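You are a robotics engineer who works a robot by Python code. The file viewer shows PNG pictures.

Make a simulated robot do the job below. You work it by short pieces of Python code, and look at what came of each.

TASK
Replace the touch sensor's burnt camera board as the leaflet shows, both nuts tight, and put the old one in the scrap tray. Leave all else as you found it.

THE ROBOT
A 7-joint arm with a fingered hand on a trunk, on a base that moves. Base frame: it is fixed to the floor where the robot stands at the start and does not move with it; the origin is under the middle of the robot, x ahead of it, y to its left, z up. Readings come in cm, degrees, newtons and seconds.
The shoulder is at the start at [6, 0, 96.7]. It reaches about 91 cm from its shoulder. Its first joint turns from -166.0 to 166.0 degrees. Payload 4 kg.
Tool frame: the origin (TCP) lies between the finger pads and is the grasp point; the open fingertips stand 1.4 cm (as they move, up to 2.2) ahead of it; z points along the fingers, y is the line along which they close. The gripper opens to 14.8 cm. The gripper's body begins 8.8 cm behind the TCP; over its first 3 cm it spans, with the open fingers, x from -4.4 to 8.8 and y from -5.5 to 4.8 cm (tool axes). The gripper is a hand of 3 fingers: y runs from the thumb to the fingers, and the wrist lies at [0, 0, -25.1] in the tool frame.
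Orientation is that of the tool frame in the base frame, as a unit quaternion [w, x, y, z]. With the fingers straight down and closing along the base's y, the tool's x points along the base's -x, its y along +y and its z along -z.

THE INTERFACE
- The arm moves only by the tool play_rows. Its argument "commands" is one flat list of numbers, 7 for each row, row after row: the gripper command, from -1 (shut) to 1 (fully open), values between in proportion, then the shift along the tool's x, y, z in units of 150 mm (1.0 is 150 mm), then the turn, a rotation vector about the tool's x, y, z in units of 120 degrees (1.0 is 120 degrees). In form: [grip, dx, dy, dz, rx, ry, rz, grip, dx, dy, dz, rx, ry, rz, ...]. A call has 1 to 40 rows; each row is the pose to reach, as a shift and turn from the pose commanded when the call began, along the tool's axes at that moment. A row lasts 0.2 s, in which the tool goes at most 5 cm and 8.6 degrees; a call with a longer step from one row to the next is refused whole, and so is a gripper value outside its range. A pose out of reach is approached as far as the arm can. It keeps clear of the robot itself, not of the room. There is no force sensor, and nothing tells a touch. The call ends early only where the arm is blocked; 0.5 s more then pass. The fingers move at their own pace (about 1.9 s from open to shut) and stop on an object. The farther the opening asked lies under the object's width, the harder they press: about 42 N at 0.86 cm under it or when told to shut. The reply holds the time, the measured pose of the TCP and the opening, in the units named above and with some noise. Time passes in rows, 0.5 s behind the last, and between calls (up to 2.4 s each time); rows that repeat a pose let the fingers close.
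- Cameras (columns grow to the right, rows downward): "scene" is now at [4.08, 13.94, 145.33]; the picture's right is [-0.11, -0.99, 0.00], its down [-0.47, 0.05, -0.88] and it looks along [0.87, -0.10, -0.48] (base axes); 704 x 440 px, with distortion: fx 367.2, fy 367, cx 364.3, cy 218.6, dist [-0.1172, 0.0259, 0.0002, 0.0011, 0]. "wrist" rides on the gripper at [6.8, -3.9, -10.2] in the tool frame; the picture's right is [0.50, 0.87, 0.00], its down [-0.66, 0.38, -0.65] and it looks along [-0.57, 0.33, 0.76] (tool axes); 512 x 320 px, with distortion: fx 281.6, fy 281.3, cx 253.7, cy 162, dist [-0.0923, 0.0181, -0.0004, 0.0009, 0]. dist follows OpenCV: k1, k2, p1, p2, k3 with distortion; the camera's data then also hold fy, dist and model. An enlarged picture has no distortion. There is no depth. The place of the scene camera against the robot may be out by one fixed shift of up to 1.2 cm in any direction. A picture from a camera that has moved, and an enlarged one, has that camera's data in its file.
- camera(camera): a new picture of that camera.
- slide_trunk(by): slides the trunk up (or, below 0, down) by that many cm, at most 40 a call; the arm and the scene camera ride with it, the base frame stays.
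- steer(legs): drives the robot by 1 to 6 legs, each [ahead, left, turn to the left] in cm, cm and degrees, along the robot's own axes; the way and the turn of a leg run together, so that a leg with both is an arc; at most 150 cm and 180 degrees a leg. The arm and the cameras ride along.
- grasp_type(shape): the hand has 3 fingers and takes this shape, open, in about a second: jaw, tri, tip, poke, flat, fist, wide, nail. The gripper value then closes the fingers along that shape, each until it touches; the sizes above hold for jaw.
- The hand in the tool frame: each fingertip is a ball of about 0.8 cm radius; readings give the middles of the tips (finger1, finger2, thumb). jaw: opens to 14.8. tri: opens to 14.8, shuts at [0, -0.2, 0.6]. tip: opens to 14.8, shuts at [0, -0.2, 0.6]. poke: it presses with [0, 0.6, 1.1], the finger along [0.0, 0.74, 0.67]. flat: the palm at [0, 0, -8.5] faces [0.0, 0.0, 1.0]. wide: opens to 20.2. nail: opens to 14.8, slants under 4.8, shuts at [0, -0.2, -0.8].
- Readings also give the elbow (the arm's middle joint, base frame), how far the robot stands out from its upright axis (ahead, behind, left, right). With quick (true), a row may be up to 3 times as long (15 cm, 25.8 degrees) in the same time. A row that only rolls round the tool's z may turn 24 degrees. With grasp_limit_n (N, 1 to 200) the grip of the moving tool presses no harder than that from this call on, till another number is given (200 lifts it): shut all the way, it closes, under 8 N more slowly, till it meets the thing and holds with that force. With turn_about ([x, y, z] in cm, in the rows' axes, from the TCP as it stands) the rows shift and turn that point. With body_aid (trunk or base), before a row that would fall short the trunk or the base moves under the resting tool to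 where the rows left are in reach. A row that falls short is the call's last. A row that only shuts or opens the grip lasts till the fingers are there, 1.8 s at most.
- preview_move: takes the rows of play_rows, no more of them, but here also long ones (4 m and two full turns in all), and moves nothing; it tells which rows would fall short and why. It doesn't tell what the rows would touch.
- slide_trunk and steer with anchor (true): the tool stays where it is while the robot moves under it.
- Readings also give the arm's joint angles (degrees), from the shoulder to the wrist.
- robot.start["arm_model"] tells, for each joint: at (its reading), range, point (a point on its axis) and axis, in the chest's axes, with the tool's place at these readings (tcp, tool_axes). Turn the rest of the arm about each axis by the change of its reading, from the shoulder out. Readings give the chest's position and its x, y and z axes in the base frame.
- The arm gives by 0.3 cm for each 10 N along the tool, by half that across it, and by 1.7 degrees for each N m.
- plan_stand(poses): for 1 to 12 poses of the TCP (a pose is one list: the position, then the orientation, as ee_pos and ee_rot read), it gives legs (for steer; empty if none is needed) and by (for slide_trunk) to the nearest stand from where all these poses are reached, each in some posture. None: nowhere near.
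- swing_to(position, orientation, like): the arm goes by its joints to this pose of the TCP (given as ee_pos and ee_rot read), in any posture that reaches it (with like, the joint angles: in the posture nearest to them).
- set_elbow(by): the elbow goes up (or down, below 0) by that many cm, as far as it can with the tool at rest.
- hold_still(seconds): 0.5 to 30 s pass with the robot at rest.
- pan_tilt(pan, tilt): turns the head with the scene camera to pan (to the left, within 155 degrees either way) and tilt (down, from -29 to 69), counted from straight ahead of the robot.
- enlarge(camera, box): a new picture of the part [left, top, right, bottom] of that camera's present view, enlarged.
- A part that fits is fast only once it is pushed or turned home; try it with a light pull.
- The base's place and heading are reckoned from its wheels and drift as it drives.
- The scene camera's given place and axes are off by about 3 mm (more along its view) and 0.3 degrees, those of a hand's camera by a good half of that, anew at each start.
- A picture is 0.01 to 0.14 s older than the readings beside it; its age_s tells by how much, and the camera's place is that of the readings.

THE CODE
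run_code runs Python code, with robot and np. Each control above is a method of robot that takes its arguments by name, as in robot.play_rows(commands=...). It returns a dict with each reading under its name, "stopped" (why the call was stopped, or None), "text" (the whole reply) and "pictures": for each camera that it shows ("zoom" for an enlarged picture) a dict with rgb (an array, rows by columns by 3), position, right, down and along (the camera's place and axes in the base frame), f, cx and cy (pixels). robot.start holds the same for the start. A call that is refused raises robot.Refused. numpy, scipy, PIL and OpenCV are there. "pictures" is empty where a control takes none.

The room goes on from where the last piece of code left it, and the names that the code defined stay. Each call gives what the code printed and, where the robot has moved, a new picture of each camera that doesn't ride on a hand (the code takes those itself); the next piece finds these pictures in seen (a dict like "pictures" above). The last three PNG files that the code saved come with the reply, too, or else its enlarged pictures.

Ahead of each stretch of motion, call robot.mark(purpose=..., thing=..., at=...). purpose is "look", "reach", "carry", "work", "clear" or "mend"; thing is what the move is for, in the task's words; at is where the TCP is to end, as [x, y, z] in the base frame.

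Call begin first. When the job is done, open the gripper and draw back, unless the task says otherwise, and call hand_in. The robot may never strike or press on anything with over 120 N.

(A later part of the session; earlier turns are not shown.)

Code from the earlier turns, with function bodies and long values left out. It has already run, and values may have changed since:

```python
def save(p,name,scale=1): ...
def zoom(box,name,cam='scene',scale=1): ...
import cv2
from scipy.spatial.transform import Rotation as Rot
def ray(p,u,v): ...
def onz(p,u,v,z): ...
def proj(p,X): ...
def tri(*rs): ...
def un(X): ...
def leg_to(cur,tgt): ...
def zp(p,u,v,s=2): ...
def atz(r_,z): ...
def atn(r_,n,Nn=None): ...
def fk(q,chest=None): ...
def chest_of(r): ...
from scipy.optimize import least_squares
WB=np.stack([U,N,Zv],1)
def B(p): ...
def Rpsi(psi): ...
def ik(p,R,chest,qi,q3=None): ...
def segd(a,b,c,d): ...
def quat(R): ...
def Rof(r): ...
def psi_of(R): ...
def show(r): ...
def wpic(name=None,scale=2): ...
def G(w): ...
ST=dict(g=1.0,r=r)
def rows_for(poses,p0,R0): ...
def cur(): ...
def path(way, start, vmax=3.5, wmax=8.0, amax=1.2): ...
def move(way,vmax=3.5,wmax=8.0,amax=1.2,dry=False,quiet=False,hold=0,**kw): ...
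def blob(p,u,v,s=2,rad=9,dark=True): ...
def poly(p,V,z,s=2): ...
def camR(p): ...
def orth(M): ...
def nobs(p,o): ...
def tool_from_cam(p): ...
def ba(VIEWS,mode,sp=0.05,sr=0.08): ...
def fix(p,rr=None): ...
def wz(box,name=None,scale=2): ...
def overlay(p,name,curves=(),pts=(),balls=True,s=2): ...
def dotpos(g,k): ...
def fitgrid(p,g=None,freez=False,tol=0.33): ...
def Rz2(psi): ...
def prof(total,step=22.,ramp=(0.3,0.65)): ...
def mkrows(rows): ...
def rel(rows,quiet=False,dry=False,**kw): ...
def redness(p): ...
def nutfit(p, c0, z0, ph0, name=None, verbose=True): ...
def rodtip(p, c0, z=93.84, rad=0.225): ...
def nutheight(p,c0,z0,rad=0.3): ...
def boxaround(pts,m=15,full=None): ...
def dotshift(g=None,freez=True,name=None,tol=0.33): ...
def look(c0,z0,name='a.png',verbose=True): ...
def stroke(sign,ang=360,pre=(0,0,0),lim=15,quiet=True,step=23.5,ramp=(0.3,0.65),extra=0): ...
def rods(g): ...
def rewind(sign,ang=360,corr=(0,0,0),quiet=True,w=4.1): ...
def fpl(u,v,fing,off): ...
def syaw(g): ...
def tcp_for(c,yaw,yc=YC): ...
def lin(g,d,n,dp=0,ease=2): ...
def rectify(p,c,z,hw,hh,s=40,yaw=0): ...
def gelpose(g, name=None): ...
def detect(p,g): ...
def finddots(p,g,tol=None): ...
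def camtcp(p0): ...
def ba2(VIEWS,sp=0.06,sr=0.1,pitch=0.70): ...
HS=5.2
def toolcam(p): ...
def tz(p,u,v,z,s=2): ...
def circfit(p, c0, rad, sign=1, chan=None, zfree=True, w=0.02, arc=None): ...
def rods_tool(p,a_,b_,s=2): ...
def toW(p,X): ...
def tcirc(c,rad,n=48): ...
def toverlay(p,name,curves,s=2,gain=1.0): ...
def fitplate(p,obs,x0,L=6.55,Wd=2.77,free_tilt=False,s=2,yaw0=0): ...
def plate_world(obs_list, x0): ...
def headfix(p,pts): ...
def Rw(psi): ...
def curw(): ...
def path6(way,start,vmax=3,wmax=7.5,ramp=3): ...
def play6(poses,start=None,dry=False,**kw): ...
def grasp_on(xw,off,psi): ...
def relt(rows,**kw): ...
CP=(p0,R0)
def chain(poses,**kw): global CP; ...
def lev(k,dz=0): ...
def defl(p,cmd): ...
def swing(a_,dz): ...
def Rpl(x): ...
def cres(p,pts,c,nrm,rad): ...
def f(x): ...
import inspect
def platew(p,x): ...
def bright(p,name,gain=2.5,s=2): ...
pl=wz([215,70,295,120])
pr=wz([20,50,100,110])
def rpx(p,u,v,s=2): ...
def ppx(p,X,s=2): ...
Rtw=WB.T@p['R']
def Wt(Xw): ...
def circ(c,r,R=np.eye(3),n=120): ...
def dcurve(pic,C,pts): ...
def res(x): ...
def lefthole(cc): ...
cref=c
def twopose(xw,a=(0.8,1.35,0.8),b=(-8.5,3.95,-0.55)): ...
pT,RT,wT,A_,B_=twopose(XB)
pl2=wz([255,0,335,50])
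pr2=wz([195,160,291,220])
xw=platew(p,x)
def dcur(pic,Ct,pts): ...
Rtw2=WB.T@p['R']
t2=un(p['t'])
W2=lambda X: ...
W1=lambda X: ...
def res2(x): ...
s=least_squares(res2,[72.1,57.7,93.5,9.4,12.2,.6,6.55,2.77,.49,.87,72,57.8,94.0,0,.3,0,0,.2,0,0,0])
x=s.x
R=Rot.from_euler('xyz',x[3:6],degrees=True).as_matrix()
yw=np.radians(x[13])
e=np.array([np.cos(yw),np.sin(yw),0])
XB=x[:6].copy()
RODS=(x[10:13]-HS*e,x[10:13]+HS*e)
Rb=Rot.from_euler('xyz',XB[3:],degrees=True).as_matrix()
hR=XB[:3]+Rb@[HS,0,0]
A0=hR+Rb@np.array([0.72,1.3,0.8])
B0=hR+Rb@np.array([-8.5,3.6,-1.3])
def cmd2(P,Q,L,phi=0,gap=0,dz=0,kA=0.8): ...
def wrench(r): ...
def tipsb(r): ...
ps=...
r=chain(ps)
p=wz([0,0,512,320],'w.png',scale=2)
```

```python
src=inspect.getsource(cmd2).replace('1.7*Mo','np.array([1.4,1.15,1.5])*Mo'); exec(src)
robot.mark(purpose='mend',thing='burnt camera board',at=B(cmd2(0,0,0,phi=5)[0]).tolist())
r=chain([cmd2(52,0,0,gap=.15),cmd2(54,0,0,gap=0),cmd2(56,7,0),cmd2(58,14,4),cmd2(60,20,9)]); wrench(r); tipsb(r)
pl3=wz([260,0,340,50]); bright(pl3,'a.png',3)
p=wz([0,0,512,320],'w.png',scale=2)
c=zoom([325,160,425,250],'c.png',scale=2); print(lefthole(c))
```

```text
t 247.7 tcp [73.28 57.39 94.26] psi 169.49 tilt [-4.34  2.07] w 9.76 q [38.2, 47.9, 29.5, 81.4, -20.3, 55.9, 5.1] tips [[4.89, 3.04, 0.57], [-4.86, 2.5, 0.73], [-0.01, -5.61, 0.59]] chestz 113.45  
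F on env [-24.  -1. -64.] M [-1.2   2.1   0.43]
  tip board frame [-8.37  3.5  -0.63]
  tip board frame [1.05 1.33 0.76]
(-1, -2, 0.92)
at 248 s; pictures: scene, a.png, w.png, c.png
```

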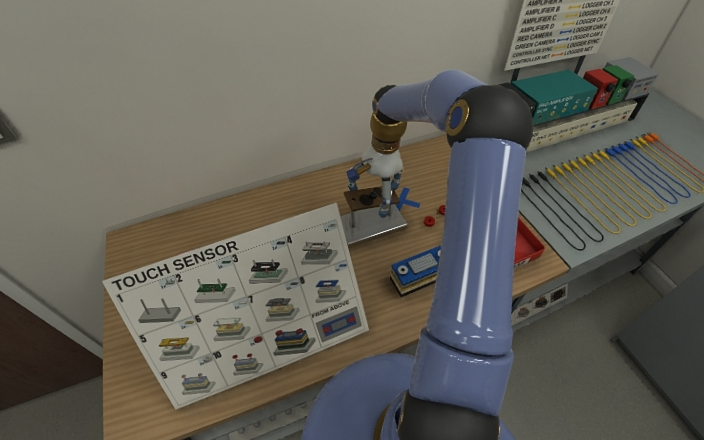

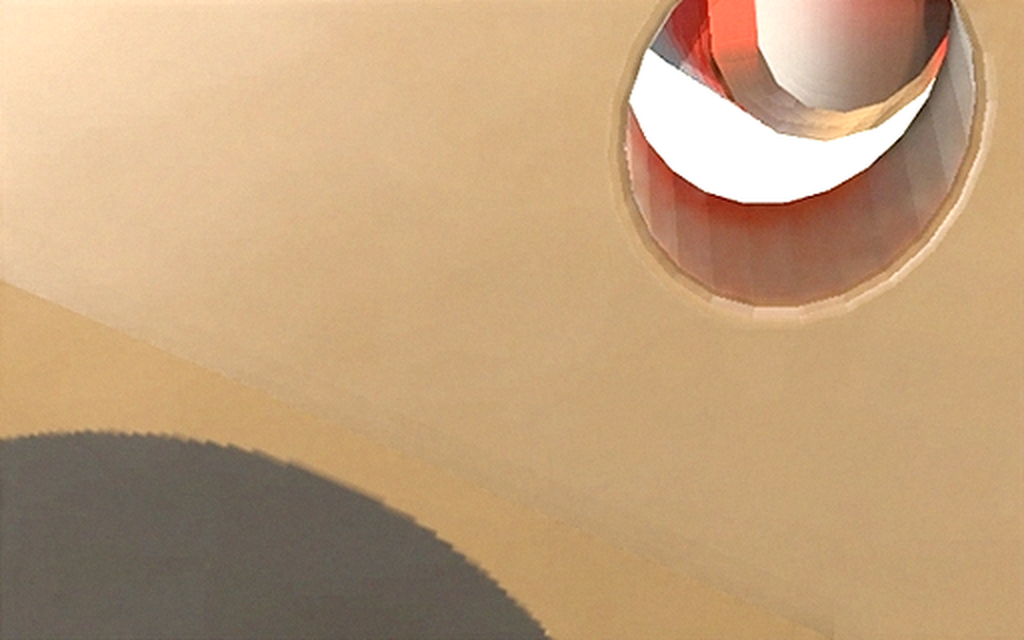

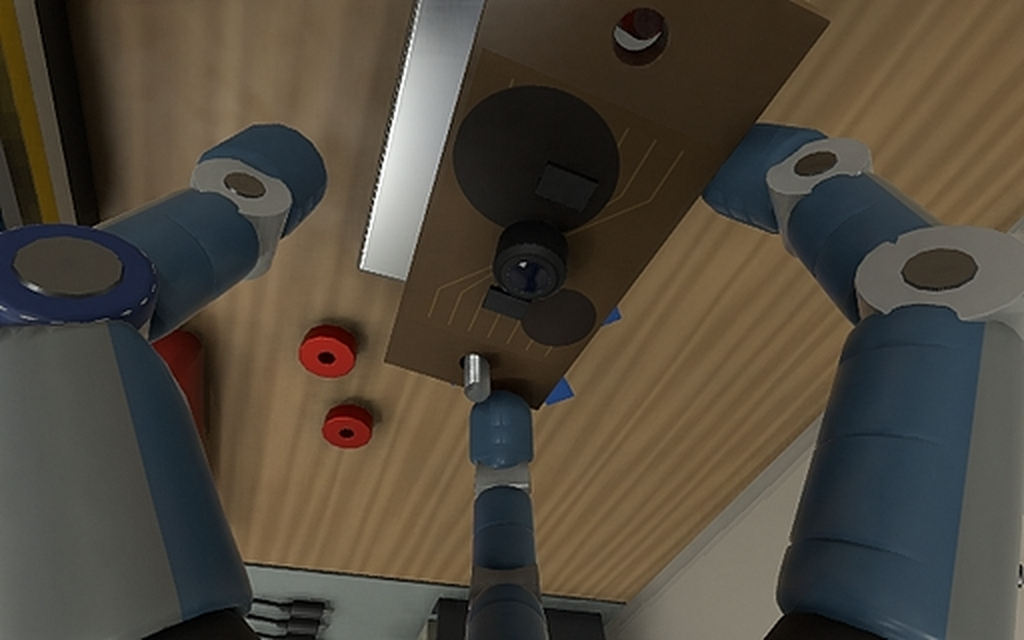

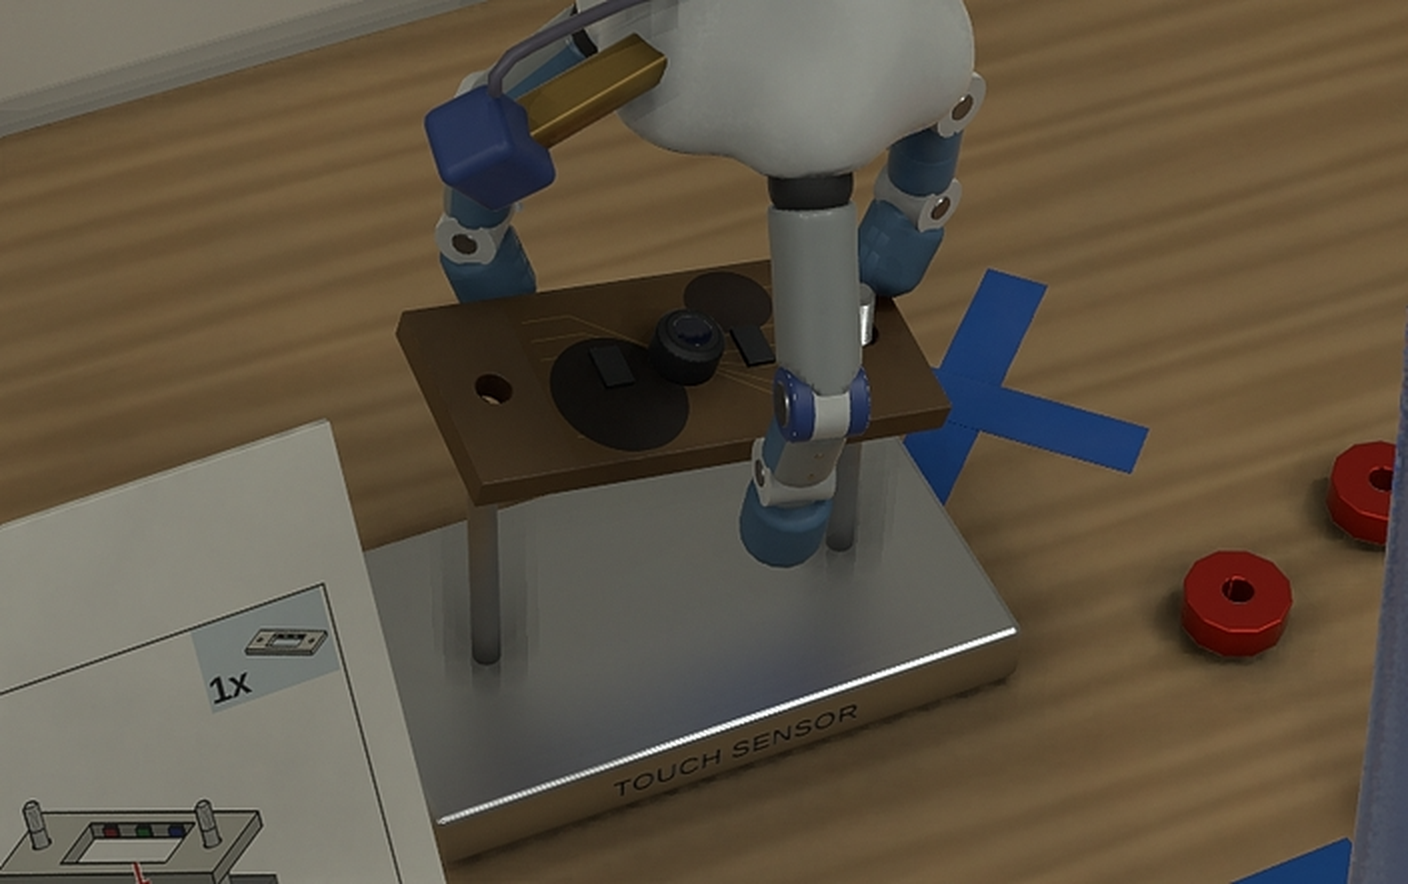

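```python
def basept(cc):
    im=cv2.cvtColor(cc['rgb'],cv2.COLOR_RGB2GRAY); T=cv2.cvtColor(cref['rgb'],cv2.COLOR_RGB2GRAY)[370:405,300:350]
    m=cv2.matchTemplate(im[330:440,260:400],T,cv2.TM_CCOEFF_NORMED); _,v,_,l=cv2.minMaxLoc(m); return l[0]+260-300,l[1]+330-370,round(v,2)
def sh(c_,d): return (c_[0]+np.array(d),c_[1],c_[2])
last=(60,20,9)
for P,Q,L,du in [(60,31,12,.2),(60,42,15,.35),(60,53,17,.45)]:
    mid=[(a+b)/2 for a,b in zip(last,(P,Q,L))]
    r=chain([sh(cmd2(*mid),[du-.07,0,0]),sh(cmd2(P,Q,L),[du,0,0])]); F,Mo=wrench(r); tipsb(r); last=(P,Q,L)
    c=zoom([325,160,425,250],'c.png',scale=2); lh=lefthole(c); bp=basept(c); print(lh,bp)
    if abs(lh[0])+abs(lh[1])>6 or lh[2]<.7 or abs(bp[0])+abs(bp[1])>5 or r['stopped'] or np.linalg.norm(F)>88: break
p=wz([0,0,512,320],'w.png',scale=2)
```

```text
t 248.6 tcp [73.5  57.33 94.29] psi 171.95 tilt [-4.79  1.77] w 9.74 q [38.9, 48.2, 30.2, 81.0, -20.4, 56.5, 2.4] tips [[5.04, 3.21, 0.6], [-4.8, 2.36, 0.58], [-0.01, -5.61, 0.59]] chestz 113.44  
F on env [-21.  -0. -61.] M [-1.01  1.99  0.68]
  tip board frame [-8.45  3.45 -0.6 ]
  tip board frame [1.09 1.38 0.91]
(-2, -2, 0.91) (18, -8, 0.97)
at 249 s; pictures: scene, c.png, w.png
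```

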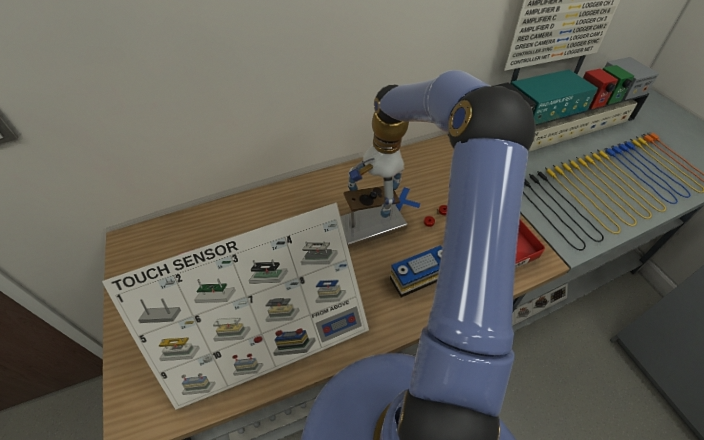

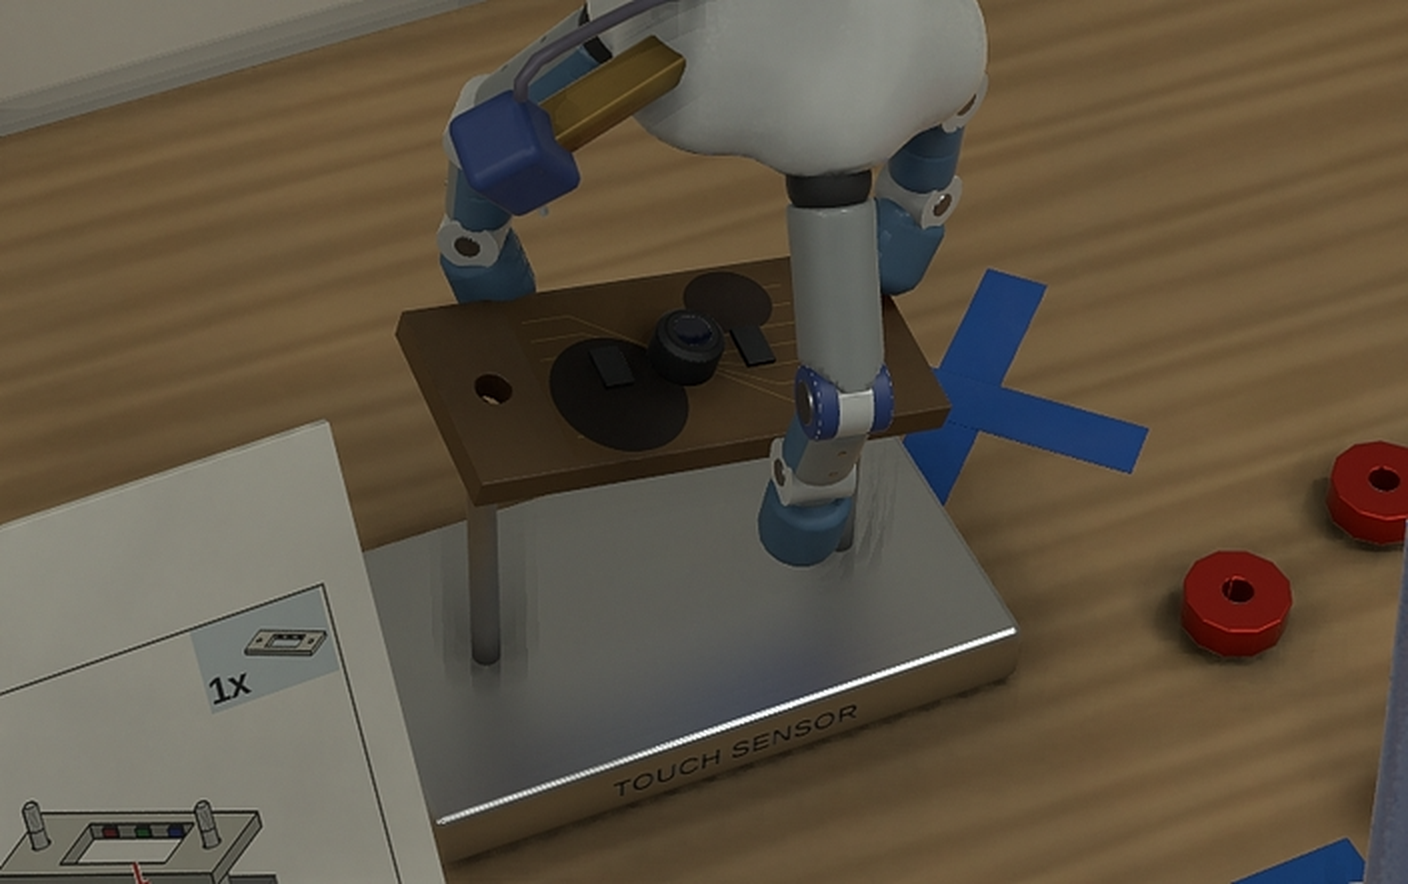

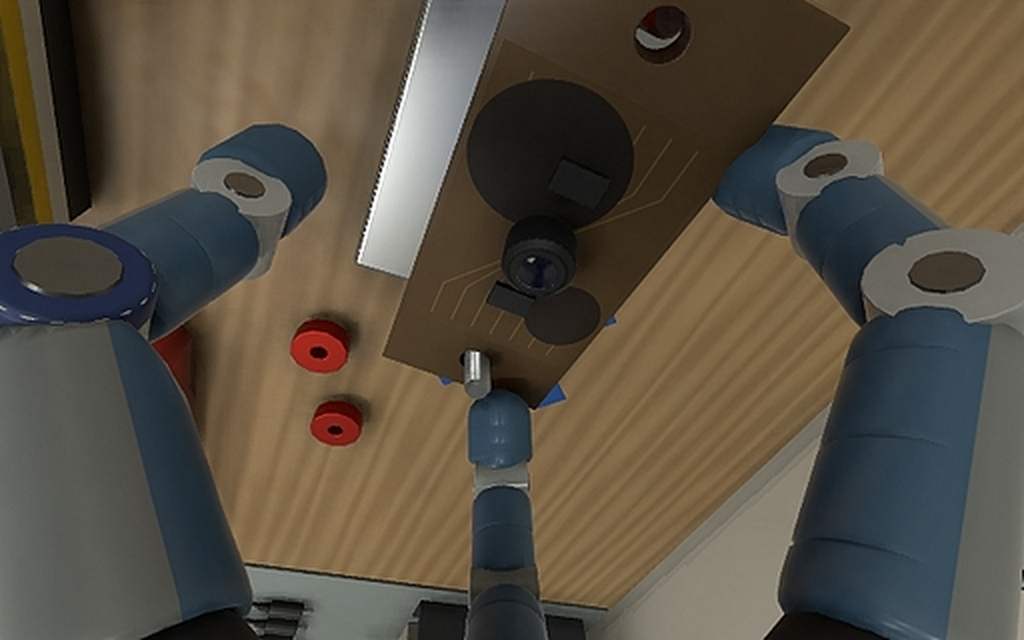

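```python
def basept(cc):
    im=cv2.cvtColor(cc['rgb'],cv2.COLOR_RGB2GRAY); T=cv2.cvtColor(cref['rgb'],cv2.COLOR_RGB2GRAY)[315:342,230:258]
    m=cv2.matchTemplate(im[290:380,200:290],T,cv2.TM_CCOEFF_NORMED); _,v,_,l=cv2.minMaxLoc(m); return l[0]+200-230,l[1]+290-315,round(v,2)
print(basept(c))
for P,Q,L,du in [(66,44,15,.3),(72,57,18,.4),(76,70,20,.45)]:
    mid=[(a+b)/2 for a,b in zip(last,(P,Q,L))]
    r=chain([sh(cmd2(*mid),[du-.05,0,0]),sh(cmd2(P,Q,L),[du,0,0])]); F,Mo=wrench(r); tipsb(r); last=(P,Q,L)
    c=zoom([325,160,425,250],'c.png',scale=2); lh=lefthole(c); bp=basept(c); print(lh,bp)
    if abs(lh[0])+abs(lh[1])>7 or lh[2]<.7 or abs(bp[0])+abs(bp[1])>6 or r['stopped'] or np.linalg.norm(F)>90: break
p=wz([0,0,512,320],'w.png',scale=2)
```

```text
(-1, -2, 0.97)
t 249.5 tcp [73.72 57.3  94.29] psi 174.61 tilt [-5.5   1.94] w 9.74 q [40.0, 48.7, 31.1, 80.7, -20.4, 56.7, -0.9] tips [[5.05, 3.34, 0.61], [-4.78, 2.4, 0.41], [-0.01, -5.61, 0.59]] chestz 113.44  
F on env [-24.  -3. -64.] M [-1.19  2.05  1.17]
  tip board frame [-8.42  3.35 -0.5 ]
  tip board frame [1.19 1.64 1.03]
(-1, -2, 0.92) (0, -1, 0.95)
t 250.4 tcp [73.4  57.76 92.56] psi 178.47 tilt [-9.17 -0.  ] w 10.62 q [41.2, 52.5, 32.8, 77.6, -19.5, 59.4, -6.6] tips [[4.77, 2.61, 0.38], [-5.42, 5.09, 0.55], [-0.01, -5.61, 0.59]] chestz 113.3  
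F on env [  3. -36. -11.] M [-0.24  0.36  0.82]
  tip board frame [-8.41  2.53 -1.74]
  tip board frame [ 1.85  4.71 -1.72]
(7, 7, 0.92) (3, 0, 0.96)
at 251 s; pictures: scene, c.png, w.png
```

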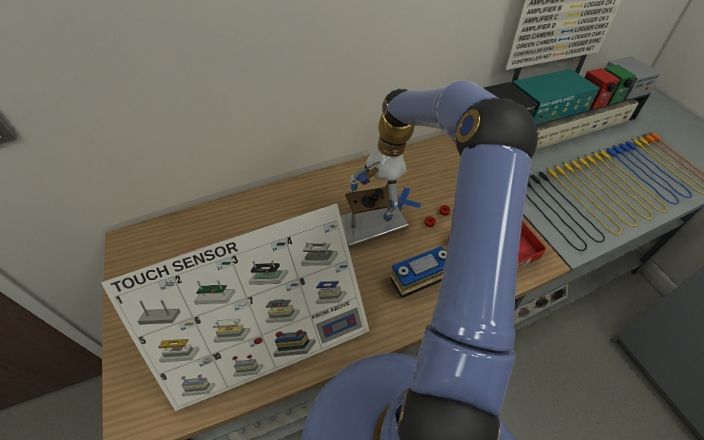

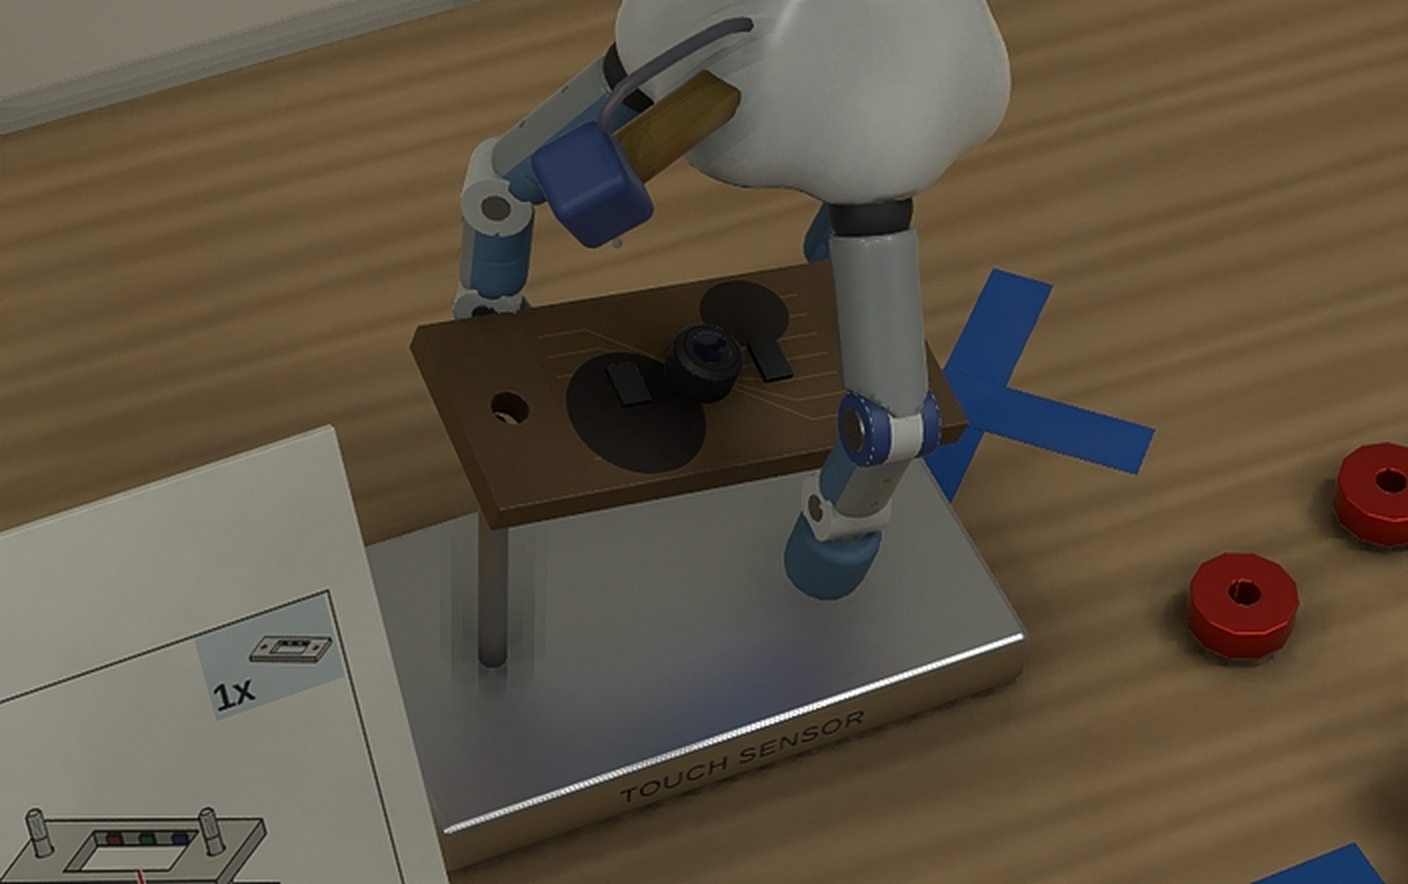

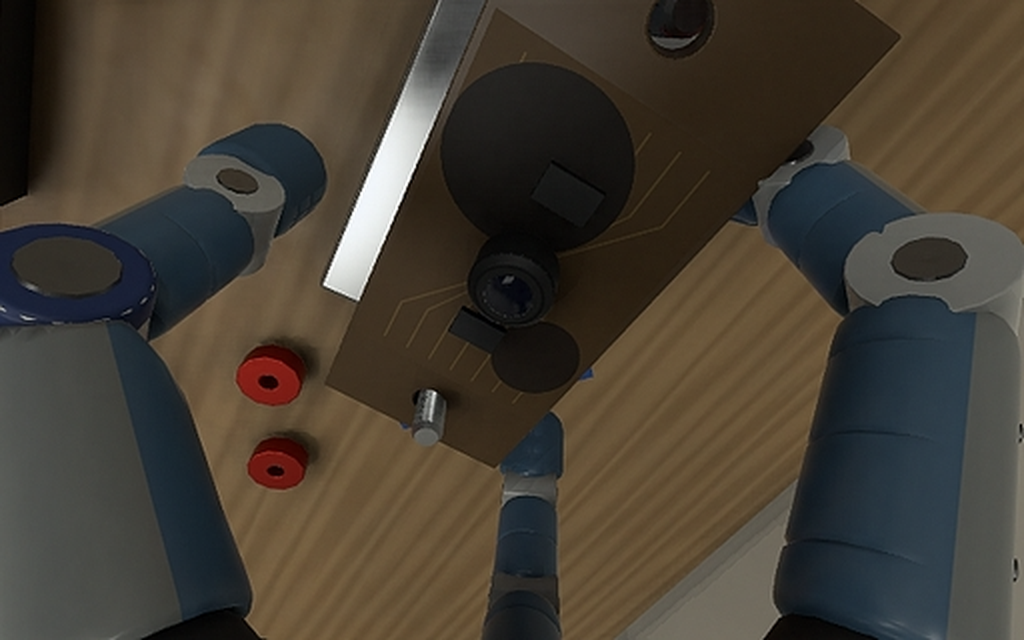

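```python
print(CP[0],psi_of(WB@CP[1]))
tgt=(np.array([73.1,59.0,92.75]),Rot.from_euler('y',7,degrees=True).as_matrix()@Rw(175.5),G(wT))
robot.mark(purpose='mend',thing='touch sensor',at=B(tgt[0]).tolist())
r=chain(path6([tgt],(CP[0],CP[1],G(wT)),vmax=.45,wmax=2,ramp=2)); wrench(r); tipsb(r)
p=wz([0,0,512,320],'w.png',scale=2)
c=zoom([325,160,425,250],'c.png',scale=2); print(lefthole(c),basept(c))
```

```text
[73.42 57.22 92.24] 179.78458064482388
t 252.3 tcp [73.08 58.95 92.77] psi 175.67 tilt [-7.52 -0.16] w 9.55 q [37.9, 53.4, 31.0, 74.1, -19.9, 60.8, -2.7] tips [[4.86, 2.72, 0.59], [-4.97, 2.67, 0.57], [0.04, -5.7, 0.53]] chestz 113.44  
F on env [ 2.  3. -1.] M [ 0.08 -0.32 -0.13]
  tip board frame [-8.67  4.01 -2.19]
  tip board frame [ 1.09  3.3  -1.26]
(0, 1, 0.94) (0, 1, 0.99)
at 252 s; pictures: scene, w.png, c.png
```

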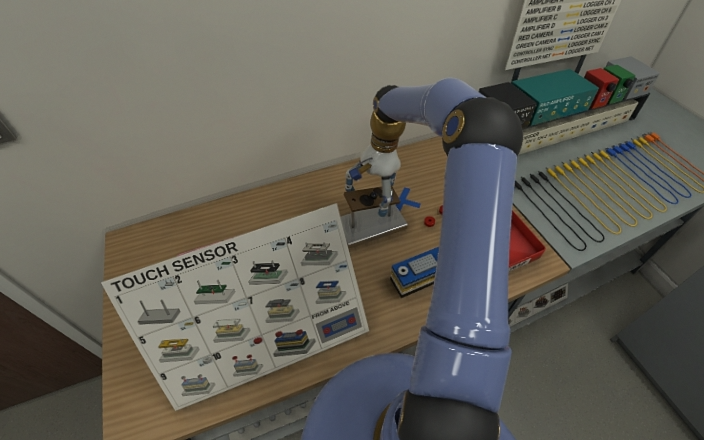

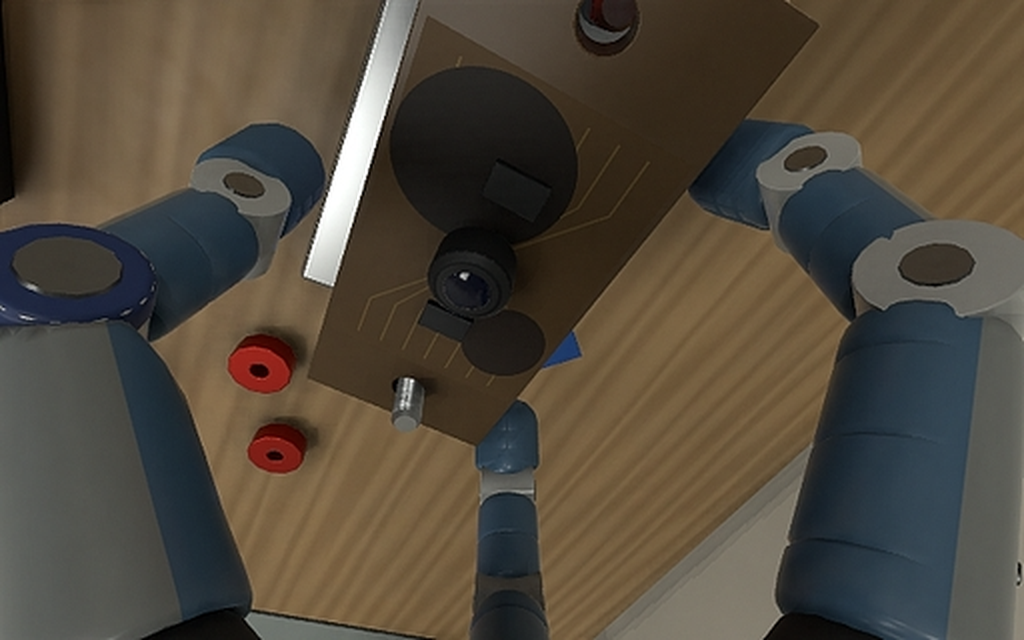

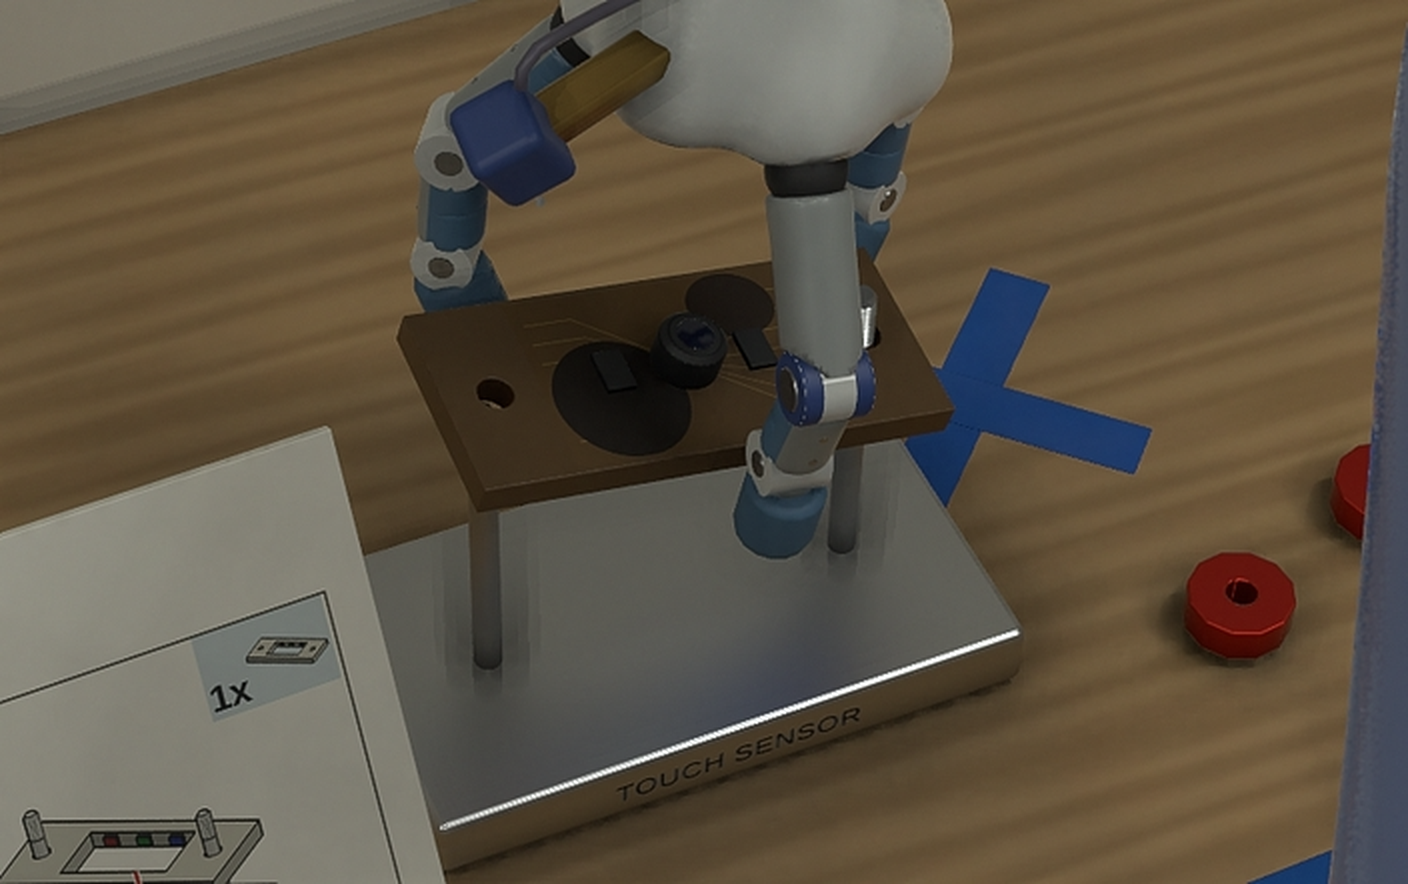

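```python
nb=Rb[:,2]
Tb=RODS[1]+[1.45,-.15,0]; Tb[2]=hR[2]+(0.8-(Tb[:2]-hR[:2])@nb[:2])/nb[2]; print(Tb)
RG=Rot.from_euler('xy',[7,-3.5],degrees=True).as_matrix()@Rw(270.3); wG=11.7
pG=Tb-RG@np.array([0,-(wG/2+.8),.6]); print(pG)
for a in (30,150): print(Rb.T@(pG+RG@np.array([4.2*np.cos(np.radians(a)),2.1,.6])-hR))
robot.mark(purpose='mend',thing='burnt camera board',at=B(pG+[0,0,.6]).tolist())
g=G(wG); st=(CP[0],CP[1],g)
way=[(np.array([73.2,59.0,96.6]),Rot.from_euler('y',5,degrees=True).as_matrix()@Rw(180),g),(np.array([72.7,58.2,97.7]),Rw(215),g),(pG+[.2,0,3.8],Rot.from_euler('z',-8,degrees=True).as_matrix()@RG,g),(pG+[.2,0,2.2],RG,g),(pG+[.1,0,.6],RG,g)]
ps=[st]+path6(way,st,vmax=2.0,wmax=7.8,ramp=2); print(len(ps))
r=chain(ps)
p=wz([0,0,512,320],'w.png',scale=2)
c=zoom([325,160,425,250],'c.png',scale=2); print(lefthole(c),basept(c))
```

```text
[78.57 57.68 93.  ]
[71.9  57.58 93.18]
[-7.1  -3.97 -1.4 ]
[-7.34  3.3  -1.67]
17
t 256.8 tcp [72.1  57.36 93.95] psi 270.79 tilt [3.12 6.79] w 11.76 q [46.9, 48.7, 46.5, 92.0, -46.3, 51.5, -74.2] tips [[5.66, 3.35, 0.58], [-5.8, 3.35, 0.59], [-0.06, -6.72, 0.59]] chestz 113.67  
(0, 2, 0.93) (0, 2, 0.99)
at 257 s; pictures: scene, w.png, c.png
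```

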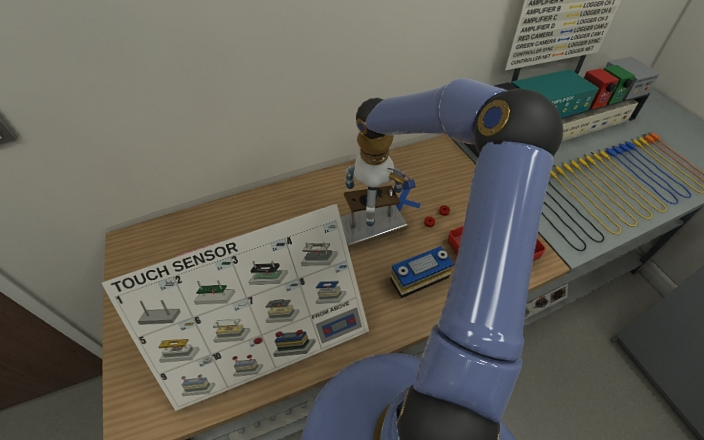

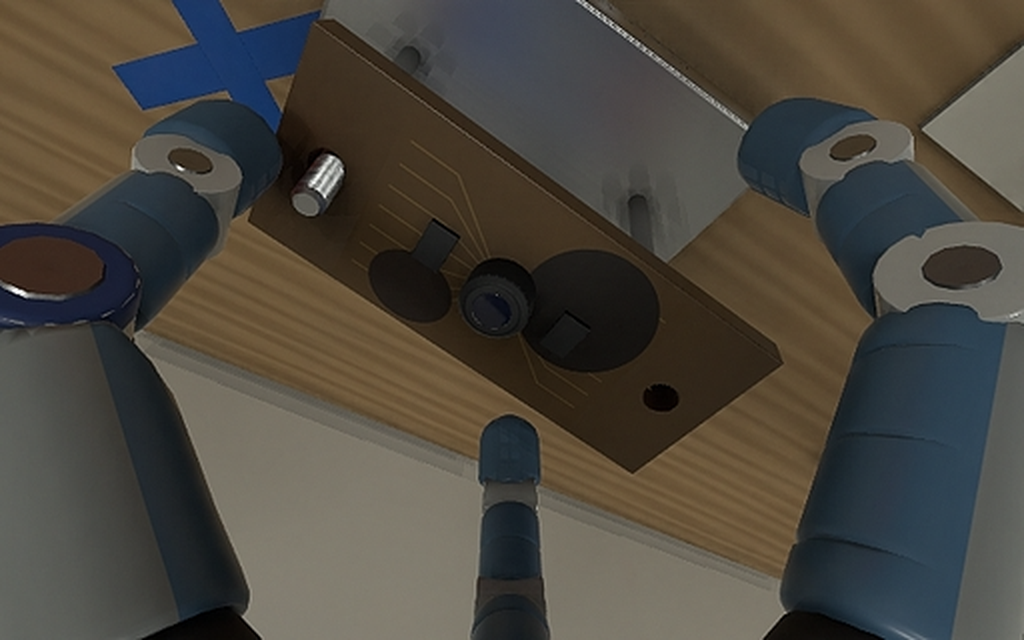

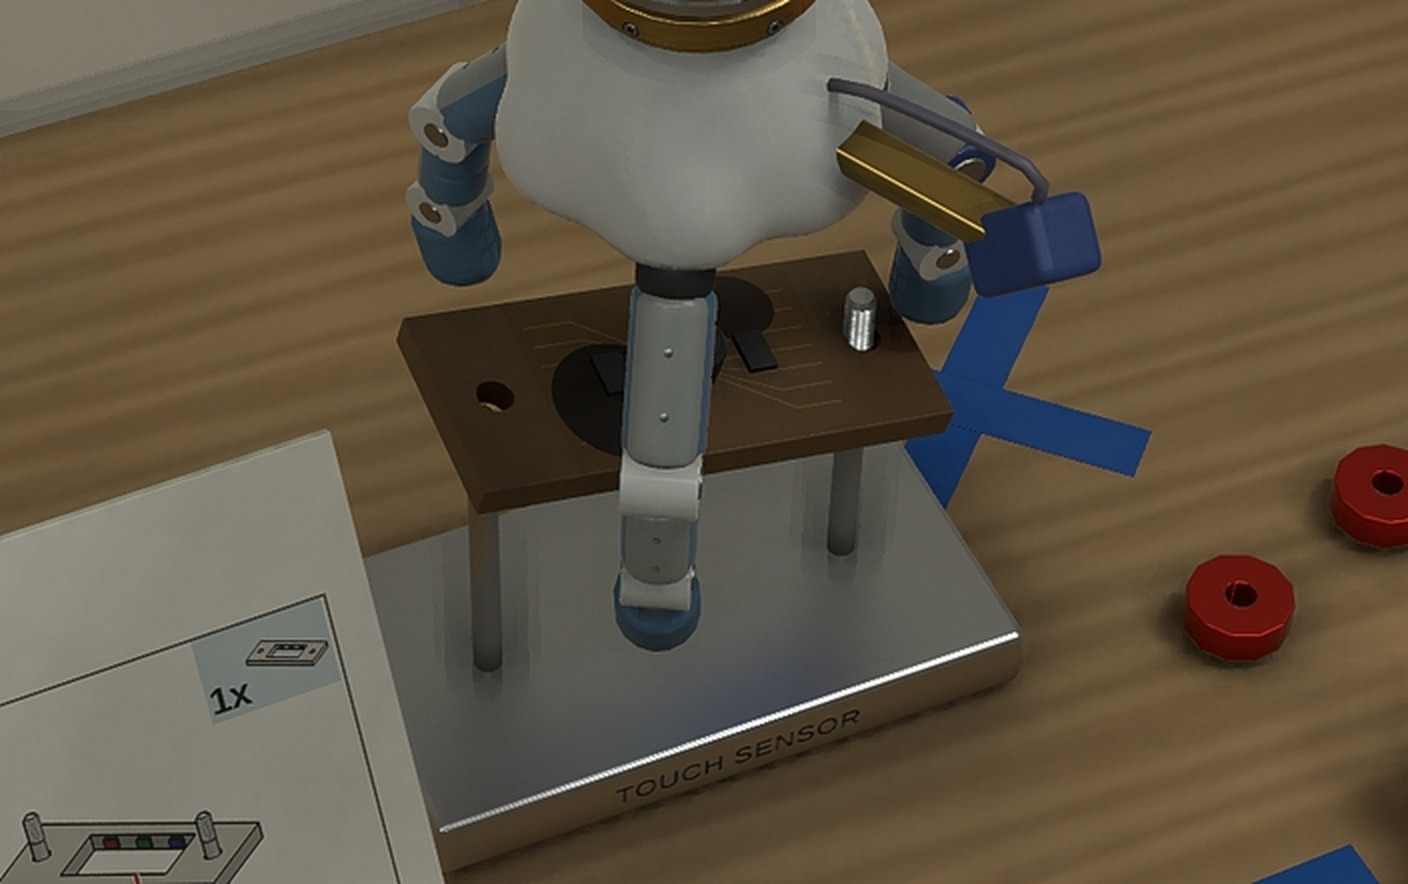

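```python
x=fitplate(p,{(-1,-1):(318,22),(-1,1):(247,220),(1,1):(633,473),(1,-1):(782,363),'hL':(661,397)},[0,0,0.5],L=6.58,Wd=2.78,free_tilt=True,yaw0=90)
xw=platew(p,x); R=Rot.from_euler('xyz',xw[3:],degrees=True).as_matrix(); h_=xw[:3]+R@[HS,0,0]
for t in p['tips']: print(R.T@(toW(p,t)-[.1,0,.6]-h_))
print(defl(p,CP)); print('rod tip',un(atz(zp(p,306,203),h_[2]+1.51)))
```

```text
plate [-0.21 -0.03  0.3  92.25 -1.01 14.63] res [-0.04 -0.67  0.5   0.88 -0.43 -0.04  0.07 -0.07 -0.15  0.09]
centre [72.14 57.61 93.68] roll,pitch,yaw [ 8.05 11.6  -0.06] hL [67.05 57.61 94.73] hR [77.24 57.6  92.63]
[-8.15 -6.1  -1.56]
[-8.58  5.34 -1.89]
[1.37 0.05 0.8 ]
(array([ 0.1 , -0.22,  0.17]), array([-0.2 ,  0.34,  0.09]))
rod tip [77.2  57.63 94.14]
at 257 s; pictures: none, as the robot has not moved
```

```python
pG2=pG+[-.2,0,0]
robot.mark(purpose='mend',thing='burnt camera board',at=B(pG2).tolist())
r=chain([(pG2+[0,0,.3],RG,g),(pG2,RG,g),(pG2,RG,-1),(pG2-[0,0,.15],RG,-1),(pG2-[0,0,.3],RG,-1),(pG2-[0,0,.45],RG,-1)],grasp_limit_n=40); wrench(r)
def tipsb(r): print('  tips board frame',[(Rb.T@(un(np.array(r['ee_pos'])+Rof(r)@np.array(t))-hR)).round(2).tolist() for t in r['fingertips']])
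tipsb(r)
p=wz([0,0,512,320],'w.png',scale=2)
c=zoom([325,160,425,250],'c.png',scale=2); print(lefthole(c),basept(c))
```

```text
t 261.7 tcp [72.22 57.39 92.7 ] psi 270.71 tilt [6.73 7.09] w 6.49 q [43.6, 48.1, 43.1, 93.7, -49.9, 49.3, -69.4] tips [[1.61, 0.9, 0.0], [-1.38, 1.14, -0.05], [0.0, -5.53, 0.41]] chestz 113.68  
F on env [-34.  13.  -0.] M [-0.08  1.91  0.25]
  tips board frame [[-5.75, -2.13, -1.0], [-6.08, 0.85, -1.14], [0.42, -0.26, 0.62]]
(6, 0, 0.88) (-7, 7, 0.94)
at 262 s; pictures: scene, w.png, c.png
```

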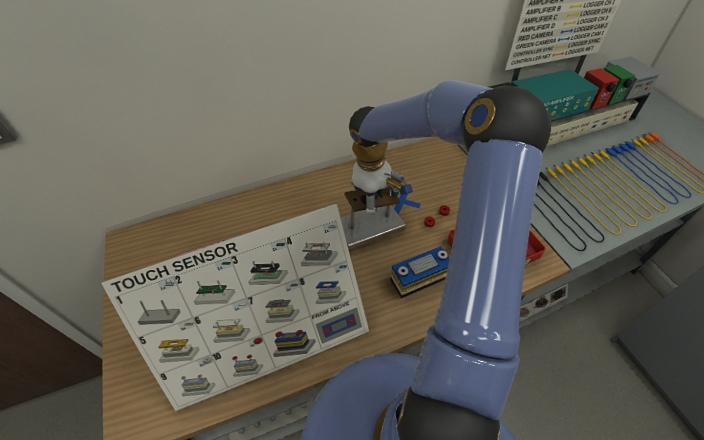

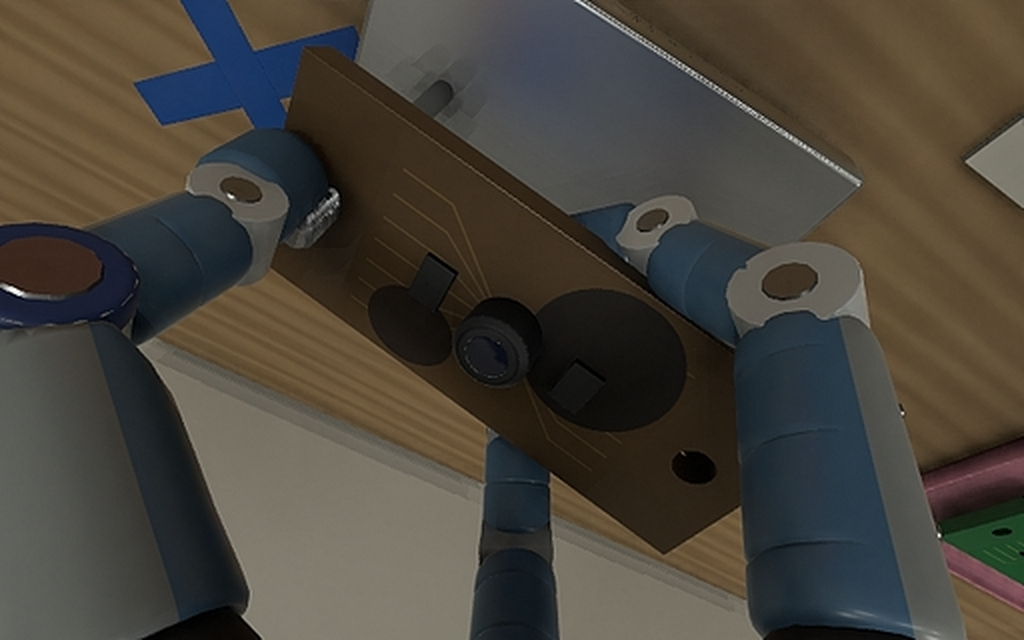

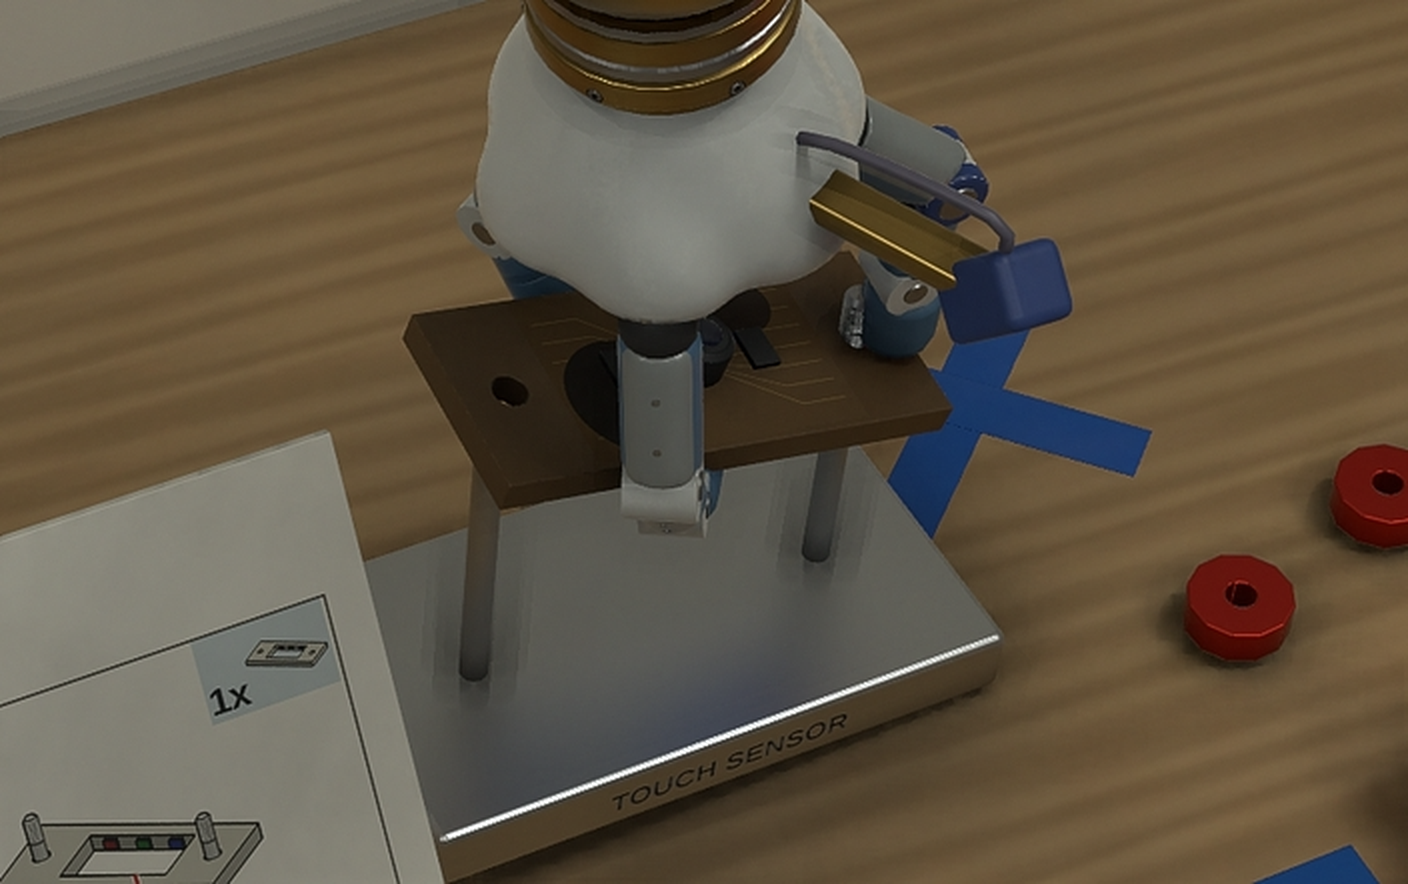

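```python
x=fitplate(p,{(-1,-1):(303,47),(1,1):(665,553),'hL':(694,467),(-1,1):(270,265)},[0,0,0.5],L=6.58,Wd=2.78,free_tilt=True,yaw0=90)
xw=platew(p,x)
pl4=wz([310,208,390,258]); bright(pl4,'a.png',4)
c2=zoom([335,195,415,255],'c2.png',scale=2)
r=ST['r']; print(un(atz(zp(p,440,92),84.39)), un(atz(zp(p,860,182),84.39)), un(atz(zp(p,575,0),84.39)))
for nm,q,cc in (('Lfoot',(474,674),c),('Rfoot',(817,552),c),('FL',(443,838),c),('FR',(998,637),c),('Lfoot0',(487,660),cref),('Rfoot0',(842,545),cref),('FL0',(441,828),cref),('FR0',(1018,634),cref)): print(nm,un(atz(zp(cc,*q),84.39)))
```

```text
plate [-0.06 -0.1  -1.47 85.99  1.58 25.89] res [ 0.14  3.17  1.63  0.4   0.08 -0.11 -2.04 -4.49]
centre [72.14 57.27 94.16] roll,pitch,yaw [ 5.37 18.4   6.85] hL [67.24 56.68 95.8 ] hR [77.04 57.85 92.52]
[76.41 57.81 84.39] [62.46 52.25 84.39] [74.   53.02 84.39]
Lfoot [65.91 56.19 84.39]
Rfoot [76.05 56.38 84.39]
FL [63.18 51.58 84.39]
FR [79.18 51.78 84.39]
Lfoot0 [66.39 56.45 84.39]
Rfoot0 [76.76 56.29 84.39]
FL0 [63.23 51.86 84.39]
FR0 [79.69 51.62 84.39]
at 262 s; pictures: a.png, c2.png
```

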